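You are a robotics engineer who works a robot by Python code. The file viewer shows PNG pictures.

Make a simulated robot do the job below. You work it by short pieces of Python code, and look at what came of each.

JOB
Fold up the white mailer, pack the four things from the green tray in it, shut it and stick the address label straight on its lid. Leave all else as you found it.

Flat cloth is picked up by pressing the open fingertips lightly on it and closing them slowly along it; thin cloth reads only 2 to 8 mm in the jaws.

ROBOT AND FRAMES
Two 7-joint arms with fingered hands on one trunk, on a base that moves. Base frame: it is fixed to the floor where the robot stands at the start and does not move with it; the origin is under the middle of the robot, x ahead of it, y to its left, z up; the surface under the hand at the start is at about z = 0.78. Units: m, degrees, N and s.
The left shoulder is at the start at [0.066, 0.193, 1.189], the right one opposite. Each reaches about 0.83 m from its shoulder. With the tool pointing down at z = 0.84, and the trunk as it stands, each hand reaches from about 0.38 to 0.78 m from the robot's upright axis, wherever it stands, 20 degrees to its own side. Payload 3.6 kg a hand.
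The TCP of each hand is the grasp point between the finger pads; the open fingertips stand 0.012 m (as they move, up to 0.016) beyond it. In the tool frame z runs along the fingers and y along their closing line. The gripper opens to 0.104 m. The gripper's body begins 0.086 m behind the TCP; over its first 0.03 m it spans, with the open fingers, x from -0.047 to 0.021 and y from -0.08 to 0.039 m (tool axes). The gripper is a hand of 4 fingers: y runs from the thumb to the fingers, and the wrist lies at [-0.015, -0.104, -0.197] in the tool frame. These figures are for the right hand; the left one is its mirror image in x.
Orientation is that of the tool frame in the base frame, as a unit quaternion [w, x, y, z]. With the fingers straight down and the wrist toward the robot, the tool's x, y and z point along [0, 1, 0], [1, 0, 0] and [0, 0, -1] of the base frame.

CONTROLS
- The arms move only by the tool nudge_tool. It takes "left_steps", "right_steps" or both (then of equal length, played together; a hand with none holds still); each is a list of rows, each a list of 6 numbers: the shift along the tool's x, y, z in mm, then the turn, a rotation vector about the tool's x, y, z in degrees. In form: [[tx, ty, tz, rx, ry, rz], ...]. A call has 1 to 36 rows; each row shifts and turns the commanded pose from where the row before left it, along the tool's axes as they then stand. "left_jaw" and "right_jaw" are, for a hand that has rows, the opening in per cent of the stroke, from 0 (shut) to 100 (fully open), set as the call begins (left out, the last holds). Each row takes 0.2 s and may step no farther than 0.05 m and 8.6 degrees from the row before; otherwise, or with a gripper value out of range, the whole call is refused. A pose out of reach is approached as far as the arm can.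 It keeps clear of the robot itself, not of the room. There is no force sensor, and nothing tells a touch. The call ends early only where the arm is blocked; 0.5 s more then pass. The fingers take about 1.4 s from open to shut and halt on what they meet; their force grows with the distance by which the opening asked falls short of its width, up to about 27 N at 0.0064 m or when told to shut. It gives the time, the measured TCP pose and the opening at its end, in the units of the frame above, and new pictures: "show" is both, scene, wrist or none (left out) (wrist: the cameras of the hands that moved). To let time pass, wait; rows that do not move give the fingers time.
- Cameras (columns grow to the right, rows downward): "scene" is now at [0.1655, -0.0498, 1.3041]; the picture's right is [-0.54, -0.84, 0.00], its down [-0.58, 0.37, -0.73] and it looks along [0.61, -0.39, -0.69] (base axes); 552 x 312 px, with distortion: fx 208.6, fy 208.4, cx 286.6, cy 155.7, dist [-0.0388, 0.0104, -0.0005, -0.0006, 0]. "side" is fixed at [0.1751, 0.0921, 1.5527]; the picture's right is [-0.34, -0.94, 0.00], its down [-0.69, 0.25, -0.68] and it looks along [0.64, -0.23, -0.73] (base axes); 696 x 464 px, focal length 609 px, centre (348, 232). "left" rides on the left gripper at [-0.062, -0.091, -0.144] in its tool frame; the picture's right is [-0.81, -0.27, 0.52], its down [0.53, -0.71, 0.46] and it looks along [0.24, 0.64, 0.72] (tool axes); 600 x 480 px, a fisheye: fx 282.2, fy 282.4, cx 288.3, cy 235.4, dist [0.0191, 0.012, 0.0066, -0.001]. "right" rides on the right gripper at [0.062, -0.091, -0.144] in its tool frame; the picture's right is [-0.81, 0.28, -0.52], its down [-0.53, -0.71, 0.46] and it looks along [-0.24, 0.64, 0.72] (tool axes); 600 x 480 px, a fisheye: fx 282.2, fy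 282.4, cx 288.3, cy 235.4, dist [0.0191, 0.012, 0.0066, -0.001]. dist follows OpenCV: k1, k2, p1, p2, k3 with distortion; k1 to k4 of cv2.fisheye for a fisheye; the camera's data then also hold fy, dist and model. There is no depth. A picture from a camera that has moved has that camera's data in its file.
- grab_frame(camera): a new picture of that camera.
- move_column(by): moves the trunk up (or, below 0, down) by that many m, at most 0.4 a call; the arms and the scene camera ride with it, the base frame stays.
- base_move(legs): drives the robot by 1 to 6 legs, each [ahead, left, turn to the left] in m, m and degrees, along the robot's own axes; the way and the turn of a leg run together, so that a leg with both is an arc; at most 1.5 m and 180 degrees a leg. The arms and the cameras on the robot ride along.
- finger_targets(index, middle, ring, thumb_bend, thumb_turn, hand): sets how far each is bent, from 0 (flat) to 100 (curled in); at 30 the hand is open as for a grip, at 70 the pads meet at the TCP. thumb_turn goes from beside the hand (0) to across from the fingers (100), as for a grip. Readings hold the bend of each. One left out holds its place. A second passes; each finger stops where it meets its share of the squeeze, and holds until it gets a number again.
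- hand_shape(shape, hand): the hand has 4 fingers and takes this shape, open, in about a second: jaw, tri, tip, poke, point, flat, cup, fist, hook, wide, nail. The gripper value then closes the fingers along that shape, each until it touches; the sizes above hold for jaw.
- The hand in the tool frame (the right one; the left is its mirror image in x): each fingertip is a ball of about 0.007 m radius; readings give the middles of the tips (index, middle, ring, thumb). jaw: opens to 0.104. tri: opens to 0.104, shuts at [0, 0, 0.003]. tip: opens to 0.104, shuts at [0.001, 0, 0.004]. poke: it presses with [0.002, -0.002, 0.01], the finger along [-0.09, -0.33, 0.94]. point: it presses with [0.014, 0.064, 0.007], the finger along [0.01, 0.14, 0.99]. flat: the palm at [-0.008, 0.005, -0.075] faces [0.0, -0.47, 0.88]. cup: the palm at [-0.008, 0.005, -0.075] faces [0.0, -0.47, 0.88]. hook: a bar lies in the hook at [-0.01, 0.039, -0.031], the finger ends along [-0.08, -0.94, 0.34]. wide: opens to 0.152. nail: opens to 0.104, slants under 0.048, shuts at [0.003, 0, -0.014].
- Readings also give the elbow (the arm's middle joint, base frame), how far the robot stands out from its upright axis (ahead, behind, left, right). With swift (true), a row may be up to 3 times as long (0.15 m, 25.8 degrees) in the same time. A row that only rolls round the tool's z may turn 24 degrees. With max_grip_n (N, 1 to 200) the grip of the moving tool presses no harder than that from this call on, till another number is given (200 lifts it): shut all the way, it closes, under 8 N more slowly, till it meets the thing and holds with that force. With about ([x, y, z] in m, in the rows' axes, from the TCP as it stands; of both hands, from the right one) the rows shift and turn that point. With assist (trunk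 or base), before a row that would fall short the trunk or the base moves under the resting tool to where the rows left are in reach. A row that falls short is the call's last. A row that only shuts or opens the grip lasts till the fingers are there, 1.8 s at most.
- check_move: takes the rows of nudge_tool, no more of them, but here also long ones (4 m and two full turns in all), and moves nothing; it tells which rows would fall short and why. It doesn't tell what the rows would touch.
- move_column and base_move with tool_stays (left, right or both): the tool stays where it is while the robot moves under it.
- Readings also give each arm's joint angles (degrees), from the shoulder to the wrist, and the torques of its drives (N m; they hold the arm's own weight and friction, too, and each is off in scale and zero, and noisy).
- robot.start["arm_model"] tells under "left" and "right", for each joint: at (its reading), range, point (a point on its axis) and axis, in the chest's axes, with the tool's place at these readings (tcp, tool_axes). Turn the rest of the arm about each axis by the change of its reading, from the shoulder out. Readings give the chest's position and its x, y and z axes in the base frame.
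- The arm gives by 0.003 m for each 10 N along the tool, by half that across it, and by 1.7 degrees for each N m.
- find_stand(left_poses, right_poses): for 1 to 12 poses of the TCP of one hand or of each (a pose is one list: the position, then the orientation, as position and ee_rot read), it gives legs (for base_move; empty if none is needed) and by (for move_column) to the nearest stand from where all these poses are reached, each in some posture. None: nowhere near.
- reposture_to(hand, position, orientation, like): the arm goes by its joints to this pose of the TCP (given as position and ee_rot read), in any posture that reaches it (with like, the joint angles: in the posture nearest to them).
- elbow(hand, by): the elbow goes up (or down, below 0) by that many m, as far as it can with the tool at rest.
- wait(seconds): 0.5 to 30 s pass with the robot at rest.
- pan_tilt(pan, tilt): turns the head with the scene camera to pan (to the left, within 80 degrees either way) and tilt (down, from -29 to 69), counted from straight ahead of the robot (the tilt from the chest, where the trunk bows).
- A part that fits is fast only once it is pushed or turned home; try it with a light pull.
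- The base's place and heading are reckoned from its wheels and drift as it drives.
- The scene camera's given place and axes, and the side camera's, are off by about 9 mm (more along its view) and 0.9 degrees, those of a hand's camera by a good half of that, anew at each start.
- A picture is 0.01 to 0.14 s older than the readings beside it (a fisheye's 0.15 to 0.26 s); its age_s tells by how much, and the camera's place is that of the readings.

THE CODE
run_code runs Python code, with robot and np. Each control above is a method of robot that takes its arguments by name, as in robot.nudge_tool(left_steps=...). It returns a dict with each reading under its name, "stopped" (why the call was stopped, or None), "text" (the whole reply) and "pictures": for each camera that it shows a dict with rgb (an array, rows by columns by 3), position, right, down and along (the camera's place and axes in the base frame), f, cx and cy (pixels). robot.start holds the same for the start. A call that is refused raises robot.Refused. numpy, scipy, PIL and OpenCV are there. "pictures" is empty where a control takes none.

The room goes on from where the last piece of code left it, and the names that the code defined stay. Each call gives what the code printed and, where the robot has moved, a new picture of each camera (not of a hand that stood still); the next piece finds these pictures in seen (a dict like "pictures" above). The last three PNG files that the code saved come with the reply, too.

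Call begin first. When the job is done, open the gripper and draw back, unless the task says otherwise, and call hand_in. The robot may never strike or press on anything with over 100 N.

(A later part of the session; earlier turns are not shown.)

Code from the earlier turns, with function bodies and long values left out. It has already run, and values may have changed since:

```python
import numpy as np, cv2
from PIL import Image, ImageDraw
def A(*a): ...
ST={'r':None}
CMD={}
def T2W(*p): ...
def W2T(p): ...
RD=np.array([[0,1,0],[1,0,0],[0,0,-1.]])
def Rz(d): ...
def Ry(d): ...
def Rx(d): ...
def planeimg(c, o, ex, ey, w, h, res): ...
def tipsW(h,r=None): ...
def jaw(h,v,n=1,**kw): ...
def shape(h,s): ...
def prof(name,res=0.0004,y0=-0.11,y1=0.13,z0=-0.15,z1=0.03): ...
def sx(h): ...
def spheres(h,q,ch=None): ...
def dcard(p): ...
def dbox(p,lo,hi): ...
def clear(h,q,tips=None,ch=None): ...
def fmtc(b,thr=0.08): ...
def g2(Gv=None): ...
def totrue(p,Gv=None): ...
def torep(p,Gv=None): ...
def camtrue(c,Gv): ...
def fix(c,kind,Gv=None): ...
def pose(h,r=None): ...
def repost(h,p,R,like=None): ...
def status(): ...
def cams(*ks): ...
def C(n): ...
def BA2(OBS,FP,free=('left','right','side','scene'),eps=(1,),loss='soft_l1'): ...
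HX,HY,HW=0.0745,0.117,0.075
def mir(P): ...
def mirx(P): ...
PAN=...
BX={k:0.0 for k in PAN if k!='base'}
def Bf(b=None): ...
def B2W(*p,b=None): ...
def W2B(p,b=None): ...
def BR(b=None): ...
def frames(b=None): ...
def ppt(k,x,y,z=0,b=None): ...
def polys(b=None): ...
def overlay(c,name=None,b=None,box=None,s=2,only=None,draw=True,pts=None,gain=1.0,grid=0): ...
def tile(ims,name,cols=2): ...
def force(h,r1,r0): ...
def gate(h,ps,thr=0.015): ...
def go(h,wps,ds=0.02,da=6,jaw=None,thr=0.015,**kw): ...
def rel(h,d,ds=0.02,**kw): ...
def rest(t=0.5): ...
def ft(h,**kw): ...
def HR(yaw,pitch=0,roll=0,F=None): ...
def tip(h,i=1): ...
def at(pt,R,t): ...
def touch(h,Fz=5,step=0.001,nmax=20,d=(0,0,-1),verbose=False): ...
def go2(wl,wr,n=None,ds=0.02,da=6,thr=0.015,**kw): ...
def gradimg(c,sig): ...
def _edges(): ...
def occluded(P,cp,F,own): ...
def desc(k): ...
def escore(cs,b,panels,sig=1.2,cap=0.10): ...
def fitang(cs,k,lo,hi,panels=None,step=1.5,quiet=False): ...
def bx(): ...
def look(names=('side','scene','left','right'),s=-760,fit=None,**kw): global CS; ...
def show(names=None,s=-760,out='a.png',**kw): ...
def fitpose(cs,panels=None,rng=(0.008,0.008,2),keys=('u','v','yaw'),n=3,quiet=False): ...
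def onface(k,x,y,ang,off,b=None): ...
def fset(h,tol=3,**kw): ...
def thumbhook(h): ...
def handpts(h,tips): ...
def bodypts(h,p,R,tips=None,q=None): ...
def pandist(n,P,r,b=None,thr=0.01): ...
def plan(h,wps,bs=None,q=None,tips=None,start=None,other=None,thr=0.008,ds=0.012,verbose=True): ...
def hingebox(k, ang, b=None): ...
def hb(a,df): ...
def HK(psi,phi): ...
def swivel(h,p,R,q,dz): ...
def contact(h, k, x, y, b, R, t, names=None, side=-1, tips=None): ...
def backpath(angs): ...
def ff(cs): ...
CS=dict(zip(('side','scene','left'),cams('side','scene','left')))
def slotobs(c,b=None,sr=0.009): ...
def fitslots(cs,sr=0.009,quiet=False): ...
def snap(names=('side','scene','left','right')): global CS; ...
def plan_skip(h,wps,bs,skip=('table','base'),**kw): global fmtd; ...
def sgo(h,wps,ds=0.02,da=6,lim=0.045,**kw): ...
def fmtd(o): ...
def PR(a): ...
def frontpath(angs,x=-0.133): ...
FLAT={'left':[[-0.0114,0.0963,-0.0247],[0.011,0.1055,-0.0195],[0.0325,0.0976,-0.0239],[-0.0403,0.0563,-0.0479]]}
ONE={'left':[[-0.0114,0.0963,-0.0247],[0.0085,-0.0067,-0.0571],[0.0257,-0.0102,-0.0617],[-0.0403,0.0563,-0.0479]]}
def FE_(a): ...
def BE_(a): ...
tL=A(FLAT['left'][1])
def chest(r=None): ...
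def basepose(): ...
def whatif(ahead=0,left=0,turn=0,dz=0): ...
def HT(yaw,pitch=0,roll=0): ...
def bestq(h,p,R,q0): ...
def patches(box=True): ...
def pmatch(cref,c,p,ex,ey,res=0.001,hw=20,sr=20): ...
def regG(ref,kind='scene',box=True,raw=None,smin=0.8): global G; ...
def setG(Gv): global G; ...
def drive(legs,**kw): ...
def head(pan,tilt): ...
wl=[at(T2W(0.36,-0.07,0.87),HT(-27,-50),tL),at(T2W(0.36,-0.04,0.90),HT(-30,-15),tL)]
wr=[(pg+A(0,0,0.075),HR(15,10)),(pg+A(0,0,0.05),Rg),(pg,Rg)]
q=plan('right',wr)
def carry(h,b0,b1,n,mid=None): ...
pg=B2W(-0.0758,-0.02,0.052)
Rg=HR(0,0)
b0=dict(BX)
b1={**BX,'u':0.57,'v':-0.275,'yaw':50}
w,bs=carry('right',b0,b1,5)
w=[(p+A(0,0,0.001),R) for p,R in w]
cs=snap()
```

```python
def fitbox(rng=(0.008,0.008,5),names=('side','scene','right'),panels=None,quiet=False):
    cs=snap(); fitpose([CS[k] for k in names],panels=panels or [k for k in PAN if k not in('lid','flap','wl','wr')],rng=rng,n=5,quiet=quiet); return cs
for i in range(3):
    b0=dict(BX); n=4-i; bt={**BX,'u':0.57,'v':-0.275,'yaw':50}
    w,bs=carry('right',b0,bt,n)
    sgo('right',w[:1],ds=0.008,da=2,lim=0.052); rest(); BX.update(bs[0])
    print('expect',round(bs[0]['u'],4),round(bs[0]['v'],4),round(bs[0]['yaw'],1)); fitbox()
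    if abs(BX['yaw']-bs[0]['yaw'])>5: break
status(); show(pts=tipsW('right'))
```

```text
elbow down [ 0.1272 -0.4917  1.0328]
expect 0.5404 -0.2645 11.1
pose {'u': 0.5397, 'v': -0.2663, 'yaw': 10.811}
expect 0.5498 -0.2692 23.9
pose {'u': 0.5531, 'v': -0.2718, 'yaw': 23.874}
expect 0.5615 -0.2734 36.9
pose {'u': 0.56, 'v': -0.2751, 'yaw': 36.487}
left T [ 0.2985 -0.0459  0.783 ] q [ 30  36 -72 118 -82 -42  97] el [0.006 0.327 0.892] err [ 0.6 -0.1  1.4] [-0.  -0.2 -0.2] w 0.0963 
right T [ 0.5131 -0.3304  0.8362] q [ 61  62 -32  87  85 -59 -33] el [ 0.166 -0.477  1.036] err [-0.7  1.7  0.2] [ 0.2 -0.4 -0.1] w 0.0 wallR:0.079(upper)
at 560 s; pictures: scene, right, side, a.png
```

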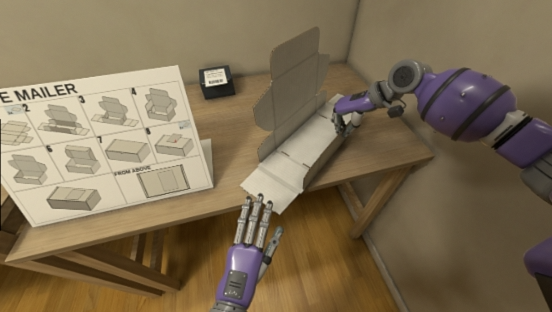

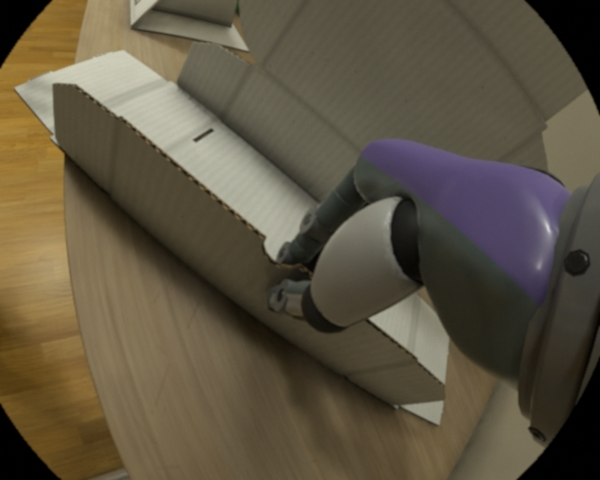

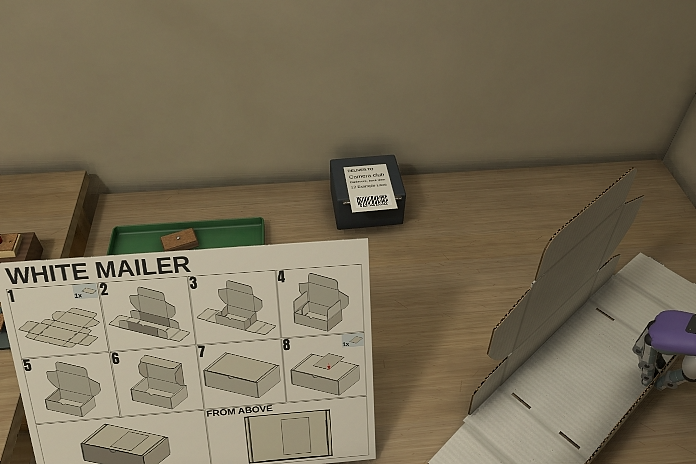

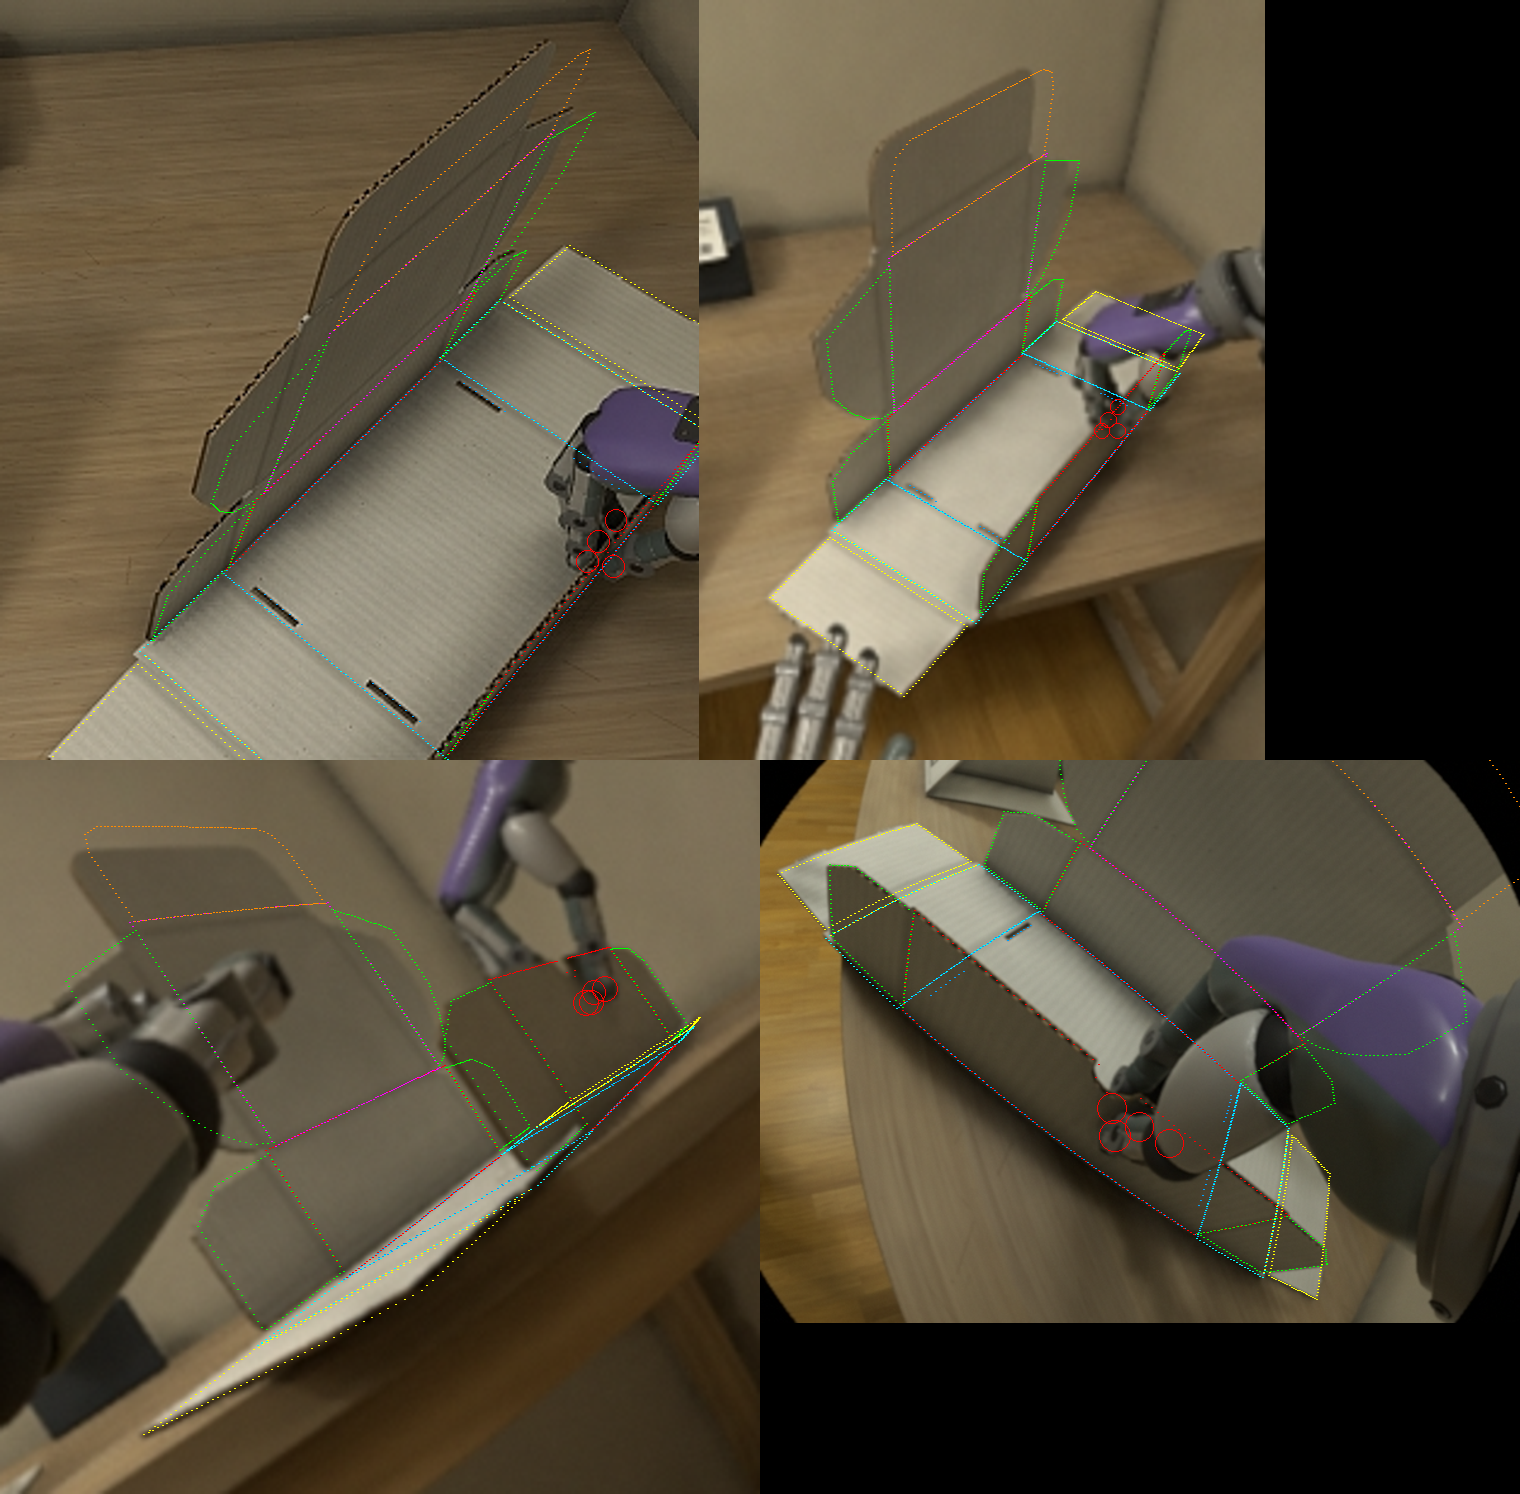

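```python
b0=dict(BX); bt={**BX,'u':0.57,'v':-0.275,'yaw':49}
w,bs=carry('right',b0,bt,1)
sgo('right',w,ds=0.008,da=2,lim=0.052); rel('right',(0,0,-0.004),ds=0.002); rest(); BX.update(bs[0])
jaw('right',45); rest()
cs=fitbox(); fitslots(cs); fitang(cs,'f',80,100); fitang(cs,'b',80,100); fitang(cs,'lid',-10,10)
status(); show(pts=tipsW('right'))
```

```text
pose {'u': 0.5716, 'v': -0.2775, 'yaw': 49.0}
slots 5 u 0.5719 v -0.2732 yaw 49.32 rms 0.5
f 87.0 peaks [(88, 615)] median 462
b 88.0 peaks [(88, 760), (95, 653)] median 579
lid 0.0 peaks [(0, 447)] median 234
left T [ 0.2985 -0.0458  0.783 ] q [ 30  36 -72 118 -82 -42  97] el [0.006 0.327 0.892] err [0.6 0.  1.4] [-0.  -0.2 -0.2] w 0.0963 
right T [ 0.538  -0.3409  0.8329] q [ 70  54 -34  71  90 -70 -55] el [ 0.203 -0.449  1.029] err [ 0.8 -0.3  0.9] [ 0.3 -0.2 -0. ] w 0.0459
at 565 s; pictures: scene, right, side, a.png
```

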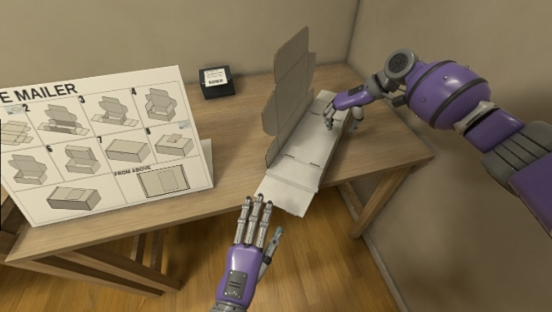

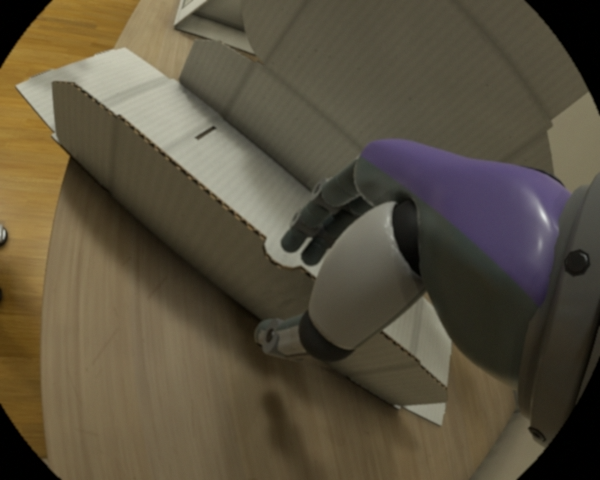

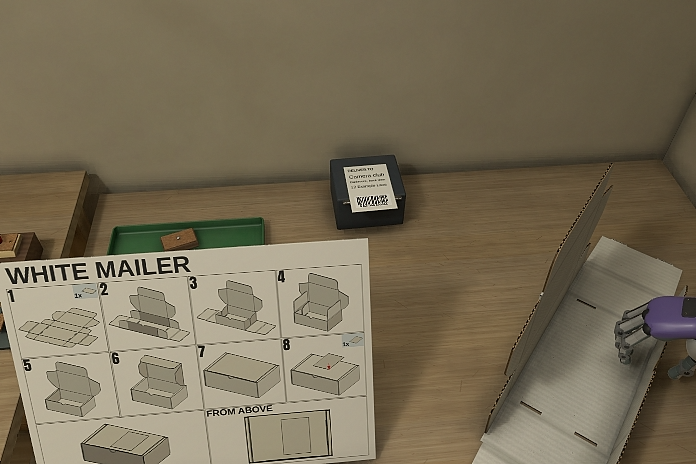

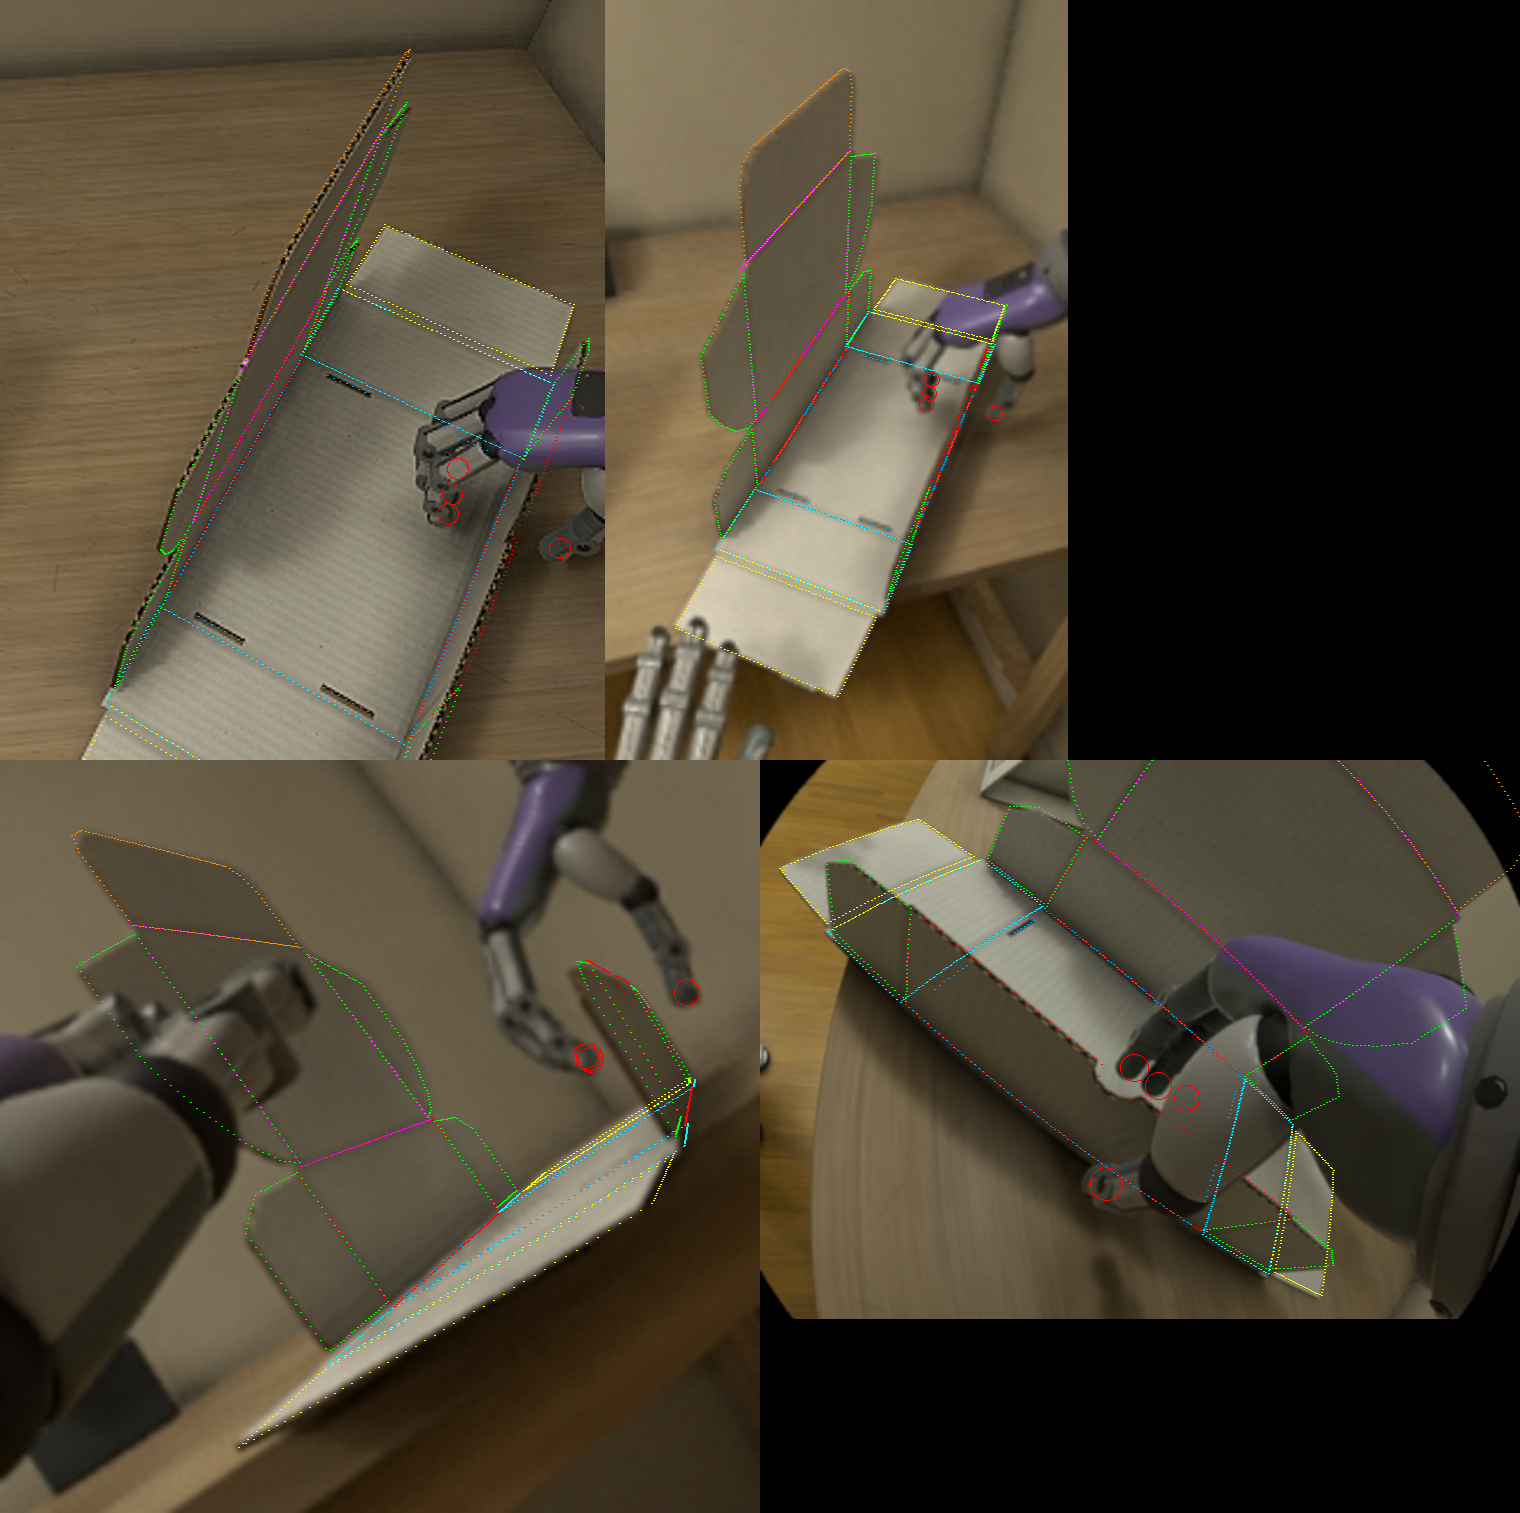

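```python
BX.update(u=0.5717,v=-0.2755,yaw=49.2,f=89,b=88.5)
rel('right',(0,0,0.05))
Rp=HR(-5,31); tR=A(FLAT['right'][1])
pp,_=at(B2W(0.0,-0.02,0.007),Rp,tR)
wr=[(CMD['right'][0]+B2W(-0.03,0,0.03)-B2W(0,0,0),HR(0,15)),(pp+A(0,0,0.10),Rp),(pp+A(0,0,0.01),Rp)]
qp=plan('right',wr,tips=FLAT['right'],thr=0.015)
oth=bodypts('right',pp,Rp,FLAT['right'],qp)
t=ONE['left'][0]
def earpath(h,k,an,y0,y1,pit,tips,rad=0.052,z=0.036,roll=0):
    sg=1 if k[1]=='b' else -1; sy=1 if k[2]=='l' else -1
    return [contact(h,k,sg*(HX+z),sy*(0.1135+rad),{k:a},HR(y0+(y1-y0)*a/130,pit,roll),tips[0],names=['index'],tips=tips) for a in an]
an=[0,20,40,60,80,100,115,130]
w=earpath('left','ebl',an,-92,-85,2,ONE['left'])
p0,R0=w[0]; BD=lambda *d: BR()@A(*d)
pre=[(p0+BD(0.008,0.07,0.02),R0),(p0+BD(0.008,0,0),R0)]
q=plan('left',pre+w,[{},{}]+[{'ebl':a} for a in an],tips=ONE['left'],other=oth)
```

```text
0 q [ 83  57 -39  79  80 -86 -33]    | 
1 q [  93   50  -47   76   70 -101  -23]    | 
2 q [ 84  49 -49  73  67 -90 -25]    | middle_tip/base:10
0 q [ 87  41 -80 118  46 -60  32]    | 
1 q [ 88  28 -81 101  47 -58  28]    | 
2 q [ 88  28 -81 102  46 -58  30]    | index/ebl:0 index_tip/ebl:0
3 q [ 87  26 -81 105  42 -61  34]    | index_tip/ebl:0 index/ebl:1
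4 q [ 87  24 -82 105  40 -63  38]    | index_tip/ebl:0 index/ebl:2
5 q [ 86  20 -82 104  38 -65  40]    | index_tip/ebl:0 index/ebl:3
6 q [ 86  16 -82 101  37 -66  42]    | index_tip/ebl:0 index/ebl:4
7 q [ 87  13 -82  97  36 -66  42]    | index_tip/ebl:0 index/ebl:4
8 q [ 87  11 -82  93  37 -66  42]    | index_tip/ebl:0 index/ebl:4
9 q [ 88   9 -81  89  37 -65  41]    | index_tip/ebl:0 index/ebl:3 palm/wl:5 ring/wl:5
at 566 s; pictures: scene, right, side
```

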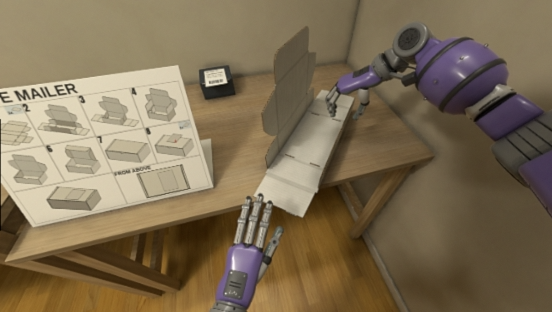

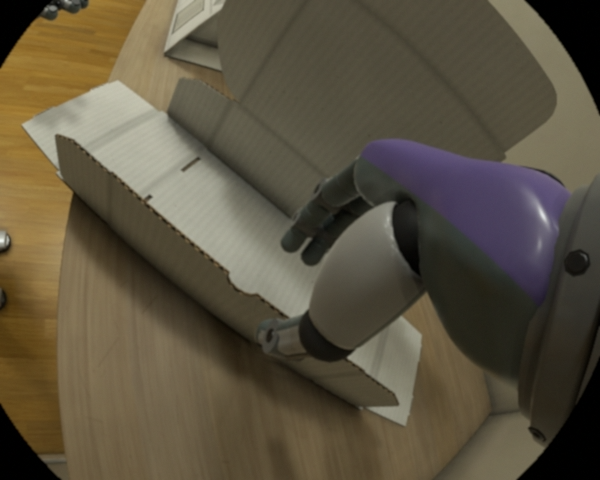

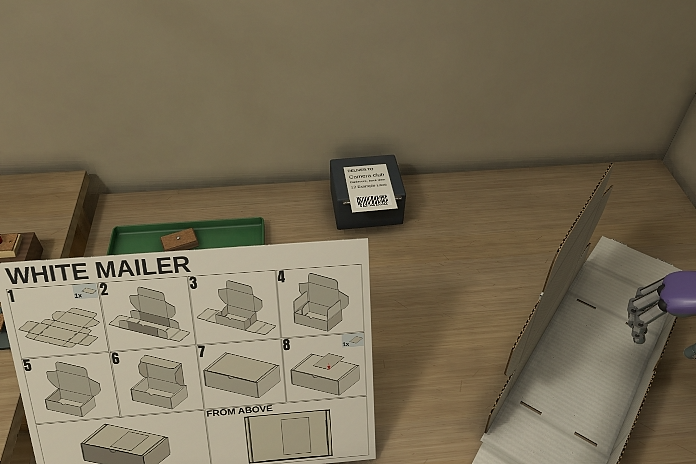

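```python
src='''
def FR(psi,s,rho,F=None): return (BR() if F is None else F)@Rz(psi)@Ry(s)@Rx(rho)@Ry(-41.6)@RD
def BD(*d): return BR()@A(*d)
def nailout(R,n):
    n=R.T@n; ax=A(0,0.748,0.664); do=A(0,0.664,-0.748); return 7*(n@ax)+7*(n@do)+4*abs(n[0])-7
def pnormal(k,b): return frames({**BX,**b})[k][0][:,2]
'''
open('lib18.py','w').write(src); exec(src)
an=[0,20,40,60,80,100,115,130]
def backear(h,an,psi0,psi1,s,rho,rad=0.055,z=0.036):
    k='ebl' if h=='left' else 'ebr'; sy=1 if h=='left' else -1
    return [contact(h,k,HX+z,sy*(0.1135+rad),{k:a},FR(sy*(psi0+(psi1-psi0)*a/130),s,sy*rho),FLAT[h][1],names=['index','middle','ring'],tips=FLAT[h]) for a in an]
for s,rho,psi0,psi1 in ((22,-70,-97,-45),(25,-60,-97,-40)):
    w=backear('left',an,psi0,psi1,s,rho); p0,R0=w[0]
    print('nail',[round(nailout(R,pnormal('ebl',{'ebl':a})),1) for (p,R),a in zip(w,an)])
    pre=[(p0+BD(0.008,0.06,0.03),R0),(p0+BD(0.008,0,0),R0)]
    q=plan('left',pre+w,[{},{}]+[{'ebl':a} for a in an],tips=FLAT['left'],other=oth,thr=0.012)
```

```text
nail [np.float64(-11.0), np.float64(-9.0), np.float64(-6.9), np.float64(-4.8), np.float64(-2.8), np.float64(-1.0), np.float64(0.2), np.float64(1.3)]
0 q [ 76  48 -82 119  33 -19  97]    | 
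1 q [ 79  37 -86 104  35 -16  95]    | index_tip/ebl:8
2 q [ 77  36 -84 105  34 -17  96]    | index_tip/ebl:0 index/ebl:4 middle_tip/ebl:10
3 q [ 61  30 -71 111  16 -32 102]    | index_tip/ebl:0 index/ebl:5 middle_tip/ebl:9
4 q [ 52  21 -66 112   0 -42 107]    | index_tip/ebl:0 index/ebl:6 middle_tip/ebl:8
5 q [ 46  10 -64 108 -13 -50 111]    | index_tip/ebl:0 middle_tip/ebl:6 index/ebl:7
6 q [ 43   0 -63 101 -26 -54 116]    | index_tip/ebl:0 middle_tip/ebl:4 index/ebl:8
7 q [ 42 -11 -62  90 -37 -57 122]    | index_tip/ebl:0 middle_tip/ebl:2 index/ebl:8 middle/ebl:10
8 q [ 44 -18 -61  80 -44 -58 129]    | index_tip/ebl:0 middle_tip/ebl:0 palm/efl:2 index/ebl:8 middle/ebl:9
9 q [ 57 -20 -71  69 -38 -68 145]    | palm/efl:-10 middle_tip/ebl:0 index_tip/ebl:1 middle/ebl:9 index/ebl:9
nail [np.float64(-9.8), np.float64(-7.9), np.float64(-5.9), np.float64(-4.0), np.float64(-2.2), np.float64(-0.6), np.float64(0.5), np.float64(1.4)]
0 q [ 79  48 -83 119  38 -24  85]    | 
1 q [ 81  37 -86 105  41 -21  82]    | index_tip/ebl:8 index/ebl:12
2 q [ 79  36 -85 105  39 -22  83]    | index_tip/ebl:0 index/ebl:4
3 q [ 65  30 -73 112  18 -37  95]    | index_tip/ebl:0 index/ebl:4
4 q [ 56  21 -69 113   2 -50 102]    | index_tip/ebl:0 index/ebl:5 middle_tip/ebl:11
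5 q [ 51  10 -68 109 -11 -58 107]    | index_tip/ebl:0 index/ebl:6 middle_tip/ebl:9
6 q [ 49   0 -68 101 -23 -64 113]    | index_tip/ebl:0 middle_tip/ebl:7 index/ebl:7
7 q [ 49 -11 -67  89 -32 -68 119]    | index_tip/ebl:0 middle_tip/ebl:5 index/ebl:8
8 q [ 50 -19 -66  77 -38 -69 126]    | index_tip/ebl:0 middle_tip/ebl:3 palm/efl:4 index/ebl:8 middle/ebl:11
9 q [ 75 -20 -90  67 -13 -79 153] IK5  other:36 | palm/efl:-9 index_tip/ebl:0 middle_tip/ebl:1 index/ebl:8 middle/ebl:9
at 566 s; pictures: none, as the robot has not moved
```

```python
go('right',[(CMD['right'][0]+A(0,0,0.025),None)]); rest()
def fingerimg(h,c,x=0.008):
    p,R=pose(h); res=0.0003; o=p+R@A(x*sx(h),0.035,-0.04)
    im=Image.fromarray(np.clip(planeimg(c,o,R[:,1],R[:,2],500,450,res)*1.5,0,255).astype(np.uint8)); d=ImageDraw.Draw(im)
    f=lambda y,z:((y-0.035)/res+250,(z+0.04)/res+225)
    for y in np.arange(-0.02,0.11,0.02):
        d.text((f(y,0)[0]-8,2),'%d'%round(y*1000),fill=(255,255,0))
        for z in np.arange(-0.1,0.03,0.02):
            a,b=f(y,z); d.ellipse([a-1,b-1,a+1,b+1],fill=(255,0,0)); d.text((2,b-5),'%d'%round(z*1000),fill=(255,255,0))
    n,P,r=handpts(h,ST['r'][h+'_fingertips'])
    for k,pt,rr in zip(n,P,r):
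        if k.startswith('index'): a,b=f(pt[1],pt[2]); rr=rr/res; d.ellipse([a-rr,b-rr,a+rr,b+rr],outline=(0,255,255))
    return im
ims=[]
shape('right','flat')
for bend in (0,30,50,70,85,100):
    fset('right',index=bend,middle=100,ring=100,thumb_turn=0,thumb_bend=70); rest()
    ims.append(fingerimg('right',cams('left')[0]))
tile(ims,'a.png',3)
```

```text
right [0.0, 95.0, 93.0, 33.0, 3.0] [[12, 96, -24], [-9, -16, -48], [-23, -21, -48], [94, 10, -63]]
right [30.0, 100.0, 100.0, 33.0, 3.0] [[6, 58, 3], [-10, -6, -57], [-26, -10, -63], [96, 9, -62]]
right [50.0, 100.0, 100.0, 78.0, 12.0] [[6, 32, 4], [-10, -6, -57], [-26, -10, -63], [91, 15, -61]]
right [70.0, 100.0, 100.0, 77.0, 9.0] [[6, 7, 4], [-10, -6, -57], [-26, -10, -63], [95, 12, -64]]
right [85.0, 100.0, 100.0, 74.0, 8.0] [[4, -16, -26], [-10, -6, -57], [-26, -10, -63], [90, 16, -60]]
right [100.0, 100.0, 100.0, 74.0, 6.0] [[5, -5, -58], [-10, -6, -57], [-26, -10, -63], [95, 11, -63]]
at 606 s; pictures: scene, right, side, a.png
```

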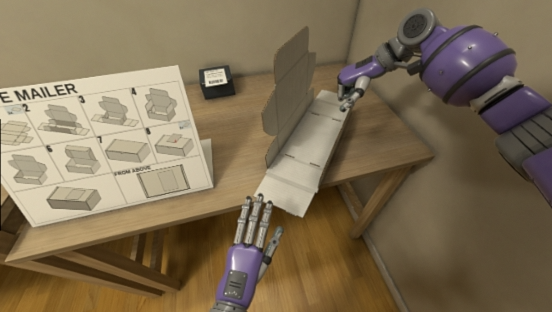

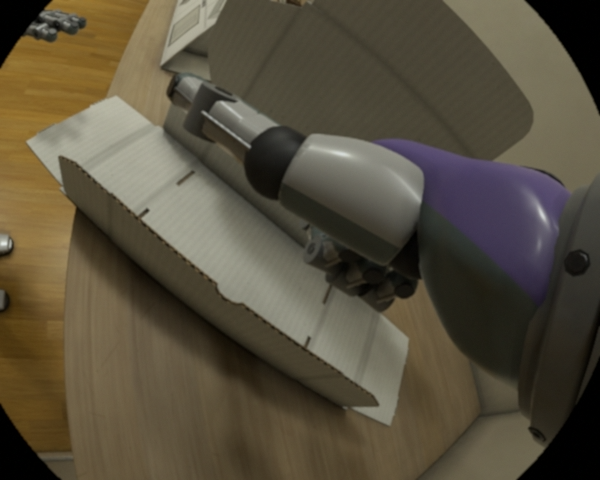

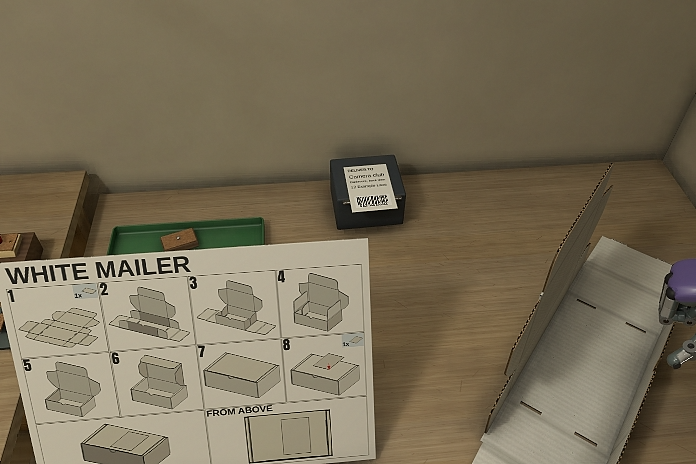

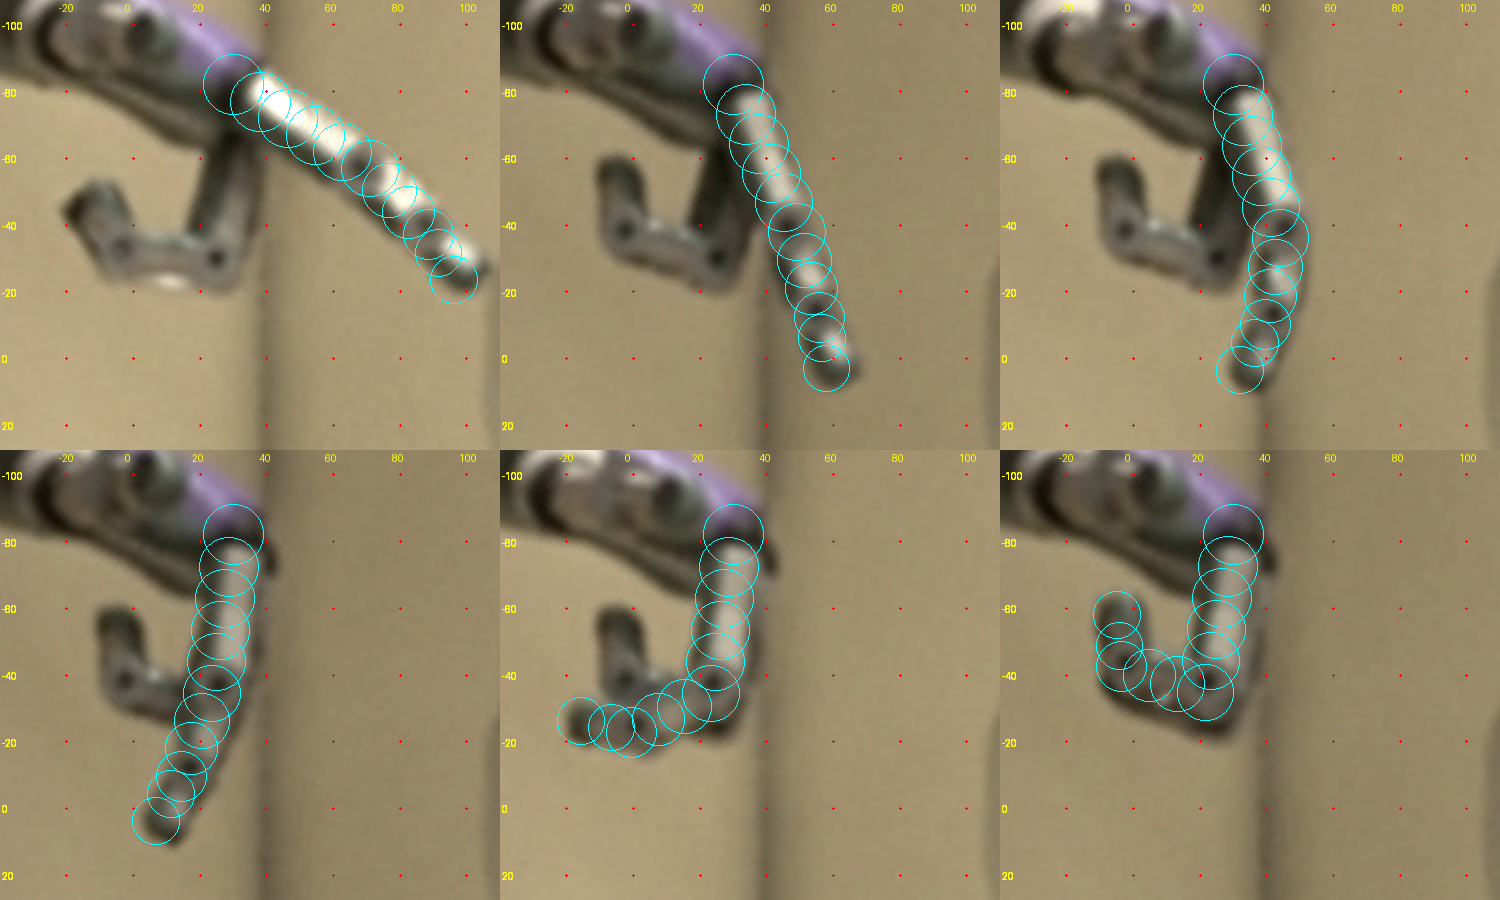

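```python
import itertools
res=[]
for psi,s,rho in itertools.product((-65,-58,-52,-45,-38),(10,20,30,40,50),(-75,-90,-105)):
    R=FR(psi,s,rho); no=nailout(R,pnormal('ebl',{'ebl':130}))
    if no>0.6: continue
    p,R=contact('left','ebl',HX+0.036,0.1135+0.056,{'ebl':130},R,FLAT['left'][1],names=['index','middle','ring'],tips=FLAT['left'])
    q,e=bestq('left',p,R,A(55,-5,-70,80,-30,-60,130))
    n,P,r=bodypts('left',p,R,FLAT['left'],q); pd=pandist(n,P,r,{**BX,'ebl':130},0.03)
    o={k:v for k,v in pd.items() if not(k.endswith('/ebl') and k[0] in'imr')}
    od=(np.linalg.norm(P[:,None]-oth[1][None],axis=2)-r[:,None]-oth[2][None]).min()
    res.append((min(o.values()) if o else 1,psi,s,rho,round(no,1),round(e,1),q.round(0).astype(int),fmtd(o)[:70],round(od,3)))
for r_ in sorted(res,key=lambda a:-a[0])[:14]: print(r_[1:])
```

```text
(-58, 50, -105, np.float64(0.2), np.float64(0.0), array([ 64, -20, -55,  81,  -4, -78, 149]), 'ring_tip/base:24 ring_tip/sl:26', np.float64(0.059))
(-52, 50, -105, np.float64(-0.6), np.float64(0.0), array([ 70, -20, -62,  76,  -3, -79, 161]), 'ring_tip/base:24 ring_tip/sl:26', np.float64(0.061))
(-45, 50, -105, np.float64(-1.6), np.float64(9.7), array([ 73, -20, -65,  73,  -1, -80, 169]), 'ring_tip/base:24 ring_tip/sl:28', np.float64(0.053))
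(-38, 50, -105, np.float64(-2.6), np.float64(27.8), array([ 72, -20, -62,  73,  -4, -79, 169]), 'ring_tip/base:24 palm/f:28 ring_tip/sl:29', np.float64(0.039))
(-38, 50, -75, np.float64(0.5), np.float64(6.7), array([ 95, -20, -90,  67,  29, -79, 169]), 'ring_tip/base:24 ring_tip/sl:24 palm/f:29', np.float64(0.021))
(-38, 50, -90, np.float64(-1.0), np.float64(13.2), array([ 82, -20, -74,  69,   9, -81, 169]), 'ring_tip/base:23 ring_tip/sl:26 palm/f:27 palm/efl:30', np.float64(0.037))
(-45, 50, -90, np.float64(-0.0), np.float64(0.0), array([ 80, -20, -73,  71,   8, -82, 163]), 'ring_tip/base:23 ring_tip/sl:25', np.float64(0.047))
(-52, 40, -105, np.float64(-0.0), np.float64(0.0), array([ 59, -20, -60,  80, -20, -72, 159]), 'ring_tip/base:21 ring_tip/sl:25 palm/efl:25 ring/base:26 ring/sl:27', np.float64(0.061))
(-45, 40, -90, np.float64(0.3), np.float64(0.0), array([ 71, -20, -72,  73, -10, -79, 162]), 'palm/efl:20 ring_tip/base:20 ring_tip/sl:23 ring/base:26 ring/sl:26 ri', np.float64(0.056))
(-45, 40, -105, np.float64(-1.0), np.float64(8.7), array([ 65, -20, -66,  76, -18, -75, 169]), 'palm/efl:19 ring_tip/base:21 ring/base:26 ring_tip/sl:26 palm/f:27 rin', np.float64(0.061))
(-38, 40, -105, np.float64(-2.0), np.float64(28.3), array([ 65, -20, -64,  75, -18, -75, 169]), 'palm/efl:14 palm/f:15 ring_tip/base:21 ring/efl:22 ring/base:26 ring_t', np.float64(0.058))
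(-38, 40, -90, np.float64(-0.7), np.float64(14.4), array([ 75, -20, -76,  71,  -7, -79, 169]), 'palm/efl:14 palm/f:20 ring_tip/base:20 ring/efl:23 ring_tip/sl:24 ring', np.float64(0.043))
(-52, 30, -105, np.float64(0.4), np.float64(0.0), array([ 50, -20, -59,  80, -36, -61, 160]), 'palm/efl:10 ring_tip/base:17 ring/base:21 ring/sl:24 ring_tip/sl:25 ri', np.float64(0.06))
(-45, 30, -105, np.float64(-0.6), np.float64(10.5), array([ 57, -20, -65,  76, -34, -67, 169]), 'palm/efl:3 ring_tip/base:17 ring/base:21 ring/efl:22 ring/sl:26 ring_t', np.float64(0.06))
at 606 s; pictures: none, as the robot has not moved
```

```python
KN={'right':[[0.006,0.032,0.004],[-0.010,-0.006,-0.057],[-0.026,-0.010,-0.063],[0.0066,-0.0026,-0.0412]]}
KN['left']=[[-a,b,c] for a,b,c in KN['right']]
def knuck(h,k,a,yaw,pit,roll=0,rad=0.055,z=0.048):
    sg=1 if k[1]=='b' else -1; sy=1 if k[2]=='l' else -1
    t=A(0.007*sx(h),0.044,-0.036)
    return contact(h,k,sg*(HX+z),sy*(0.1135+rad),{k:a},HR(yaw,pit,roll),t,names=['index'],tips=KN[h])
an=[55,70,85,100,115,130]
for pit,roll,y0,y1 in ((-8,0,-80,-68),(-10,15,-85,-70)):
    w=[knuck('left','ebl',a,y0+(y1-y0)*(a-55)/75,pit,roll) for a in an]
    q,e=bestq('left',*w[0],A(87,20,-80,100,38,-65,40)); BX['ebl']=55
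    plan('left',w,[{'ebl':a} for a in an],q=q,start=w[0],tips=KN['left'],other=oth,thr=0.012)
BX['ebl']=97; an=[0,20,40,60,80,100,115,130]
for pit,roll,y0,y1 in ((-8,0,-50,-105),):
    w=[knuck('left','efl',a,y0+(y1-y0)*a/130,pit,roll) for a in an]
    q,e=bestq('left',*w[0],A(87,20,-80,100,38,-65,40))
    plan('left',w,[{'efl':a} for a in an],q=q,start=w[0],tips=KN['left'],other=oth,thr=0.012)
BX['ebl']=0
```

```text
0 q [ 81  14 -81  97  20 -62  52]    | index/ebl:0 index_tip/sl:1 index_tip/table:4 index_tip/ebl:7 index/sl:10
1 q [ 81  10 -81  95  18 -65  54]    | index/ebl:0 index_tip/sl:1 index_tip/table:4 index_tip/ebl:7 index/sl:10
2 q [ 81   7 -81  92  16 -66  56]    | index/ebl:0 index_tip/sl:1 index_tip/table:4 index_tip/ebl:8 index/sl:10
3 q [ 81   3 -80  88  15 -67  58]    | index/ebl:0 index_tip/sl:1 index_tip/base:2 index_tip/table:4 index_tip/ebl:8 index/sl:10 index/base:10
4 q [ 81   0 -80  83  14 -67  59]    | index/ebl:0 index_tip/base:1 index_tip/sl:2 index_tip/table:4 index_tip/ebl:7 index/base:10 index/sl:11
5 q [ 82  -3 -79  78  13 -67  60]    | index/ebl:0 index_tip/base:1 index_tip/table:4 index_tip/ebl:6 index/base:10 ring/ebl:10 middle/ebl:12
0 q [ 84  11 -87  98  10 -69  50]    | index/ebl:0 index_tip/sl:2 index/sl:11
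1 q [ 83   7 -87  95   9 -72  52]    | index/ebl:0 index_tip/sl:2 index/sl:11 index_tip/ebl:12
2 q [ 83   3 -86  91   8 -74  54]    | index/ebl:0 index_tip/sl:2 index_tip/ebl:9 index/sl:11
3 q [ 83   0 -86  86   7 -75  55]    | index/ebl:0 index_tip/sl:3 index_tip/base:4 index_tip/ebl:7 index/sl:11 index/base:11
4 q [ 83  -4 -85  81   6 -76  56]    | index/ebl:0 index_tip/base:3 index_tip/sl:3 index_tip/ebl:5 index/base:11 index/sl:12
5 q [ 83  -7 -84  75   6 -76  57]    | index/ebl:0 index_tip/base:2 index_tip/ebl:4 index_tip/sl:10 index/base:11
0 q [ 72 -13 -89  89  -2 -99  85]    | index/efl:0 middle/efl:4 index_tip/efl:5 index_tip/sl:8 index_tip/tl:12
1 q [ 74  -6 -88  96   2 -92  79]    | index_tip/sl:0 index/efl:0 middle/efl:4 index_tip/table:5 index_tip/efl:6 index/sl:9 index_tip/tl:11
2 q [ 77   0 -88  98   6 -83  72]    | index/efl:0 index_tip/sl:0 index_tip/table:3 index_tip/efl:6 middle/efl:8 index/sl:9
3 q [ 81   4 -87  98  12 -73  65]    | index/efl:0 index_tip/sl:0 index_tip/table:3 index_tip/efl:7 index/sl:9 middle/efl:12
4 q [ 84   6 -87  94  20 -62  55]    | index/efl:0 index_tip/sl:1 index_tip/table:4 index_tip/efl:7 index/sl:9
5 q [ 88   6 -88  87  30 -52  45]    | index/efl:0 index_tip/sl:1 index_tip/base:2 index_tip/table:4 index_tip/efl:7 index/sl:9 index/base:10
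6 q [ 91   4 -89  81  39 -45  35]    | index/efl:0 ring/ebl:0 index_tip/base:1 index_tip/sl:1 middle/ebl:2 index_tip/table:4 index_tip/efl:7 index/base:9
7 q [ 94   2 -91  74  51 -38  22]   other:38 | ring/ebl:-7 middle/ebl:-1 index/efl:0 index_tip/base:1 index_tip/table:4 index_tip/efl:7 index/base:9 palm/ebl:12
at 606 s; pictures: none, as the robot has not moved
```

```python
shape('right','flat'); rest(); print(ST['r']['right_fingertips'])
tR=tip('right',1); Rp=HR(-5,31); pp,_=at(B2W(0.0,-0.02,0.007),Rp,tR)
wr=[(CMD['right'][0]+BD(-0.02,0,0.0),HR(0,20)),(pp+A(0,0,0.10),Rp),(pp+A(0,0,0.006),Rp)]
plan('right',wr,thr=0.015); sgo('right',wr); r0r=touch('right',Fz=11)
oth=None
KN['left'][3]=[-0.0066,-0.0026,-0.0412]
an=[0,20,40,60,80,100,115,130]
wf=[knuck('left','efl',a,-52+(-100+52)*a/130,-8,0,z=0.054) for a in an]
p0,R0=wf[0]; pre=[(p0+BD(-0.025,0.05,0.03),R0),(p0+BD(-0.01,0,0),R0)]
q=plan('left',pre+wf,[{},{}]+[{'efl':a} for a in an],tips=KN['left'],thr=0.01)
BX['efl']=97
wb=[knuck('left','ebl',a,np.interp(a,[0,60,130],[-88,-80,-68]),np.interp(a,[0,60,130],[-30,-12,-8]),0,z=np.interp(a,[0,60],[0.048,0.054]),rad=np.interp(a,[0,60],[0.06,0.055])) for a in an]
p0,R0=wb[0]; pre=[(p0+BD(0.01,0.055,0.02),R0),(p0+BD(0.01,0,0),R0)]
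q,e=bestq('left',*pre[0],q)
plan('left',pre+wb,[{},{}]+[{'ebl':a} for a in an],q=q,start=pre[0],tips=KN['left'],thr=0.01)
BX['efl']=0
```

```text
[[0.0126, 0.0966, -0.024], [-0.0113, 0.1054, -0.0198], [-0.0331, 0.098, -0.0243], [0.0398, 0.0556, -0.0467]]
0 q [ 87  53 -42  76  75 -90 -32]    | 
1 q [  92   50  -47   76   70 -101  -23]    | 
2 q [ 84  49 -49  73  67 -89 -25]    | middle_tip/base:6 ring_tip/base:14 index_tip/base:14
right touch n 16 lag 4.3 F [-0.3  0.2 11.9] tipz [13.2  4.6 13.2 52.6]
0 q [ 32 -19 -67 104 -43 -94  45]    | 
1 q [ 43 -20 -66  90 -33 -89  54]    | 
2 q [ 43 -19 -65  91 -32 -89  54]    | index/efl:0 middle/efl:4 index_tip/efl:5
3 q [ 45 -14 -63  97 -25 -85  46]    | index/efl:0 middle/efl:5 index_tip/efl:5 index_tip/sl:6
4 q [ 48  -9 -60  99 -16 -81  39]    | index/efl:0 index_tip/sl:6 index_tip/efl:7 middle/efl:9
5 q [ 52  -6 -57  98  -7 -76  31]    | index/efl:0 index_tip/sl:6 index_tip/efl:7
6 q [ 56  -5 -55  94   3 -71  24]    | index/efl:0 index_tip/sl:7 index_tip/efl:7
7 q [ 61  -4 -55  88  13 -66  16]    | index/efl:0 index_tip/sl:7 index_tip/base:7 index_tip/efl:7
8 q [ 64  -5 -55  83  20 -62   9]    | index/efl:0 index_tip/base:7 index_tip/sl:7 index_tip/efl:7
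9 q [ 68  -6 -55  77  27 -59   2]   other:39 | index/efl:0 index_tip/base:7 index_tip/efl:7
0 q [ 45  24 -44 108  22 -35   8]    | 
1 q [ 51  16 -47  94  22 -31   6]    | thumb/table:0 index_tip/table:3 index/ebl:10
2 q [ 49  15 -46  95  20 -32   6]    | thumb/table:0 index/ebl:0 index_tip/table:3 index_tip/ebl:5 index_tip/sl:8 thumb/il:8
3 q [ 47  10 -45 100  12 -45   9]    | index/ebl:0 index_tip/sl:1 thumb/il:2 index_tip/ebl:2 index_tip/table:4 thumb/table:4
4 q [ 48   5 -45 101   7 -56  13]    | index/ebl:0 index_tip/ebl:2 index_tip/sl:3 thumb/il:10
5 q [ 50  -1 -46  98   4 -66  15]    | index/ebl:0 index_tip/ebl:4 index_tip/sl:5
6 q [ 51  -6 -47  94  -2 -68  19]    | index/ebl:0 index_tip/ebl:5 index_tip/sl:7
7 q [ 53 -10 -47  89  -6 -69  22]    | index/ebl:0 index_tip/ebl:6 index_tip/sl:7 index_tip/base:7
8 q [ 55 -13 -46  84  -8 -69  25]    | index/ebl:0 index_tip/ebl:6 index_tip/base:7 index_tip/sl:8
9 q [ 57 -16 -45  79 -10 -69  27]    | index/ebl:0 index_tip/ebl:6 index_tip/base:7
at 620 s; pictures: scene, right, side
```

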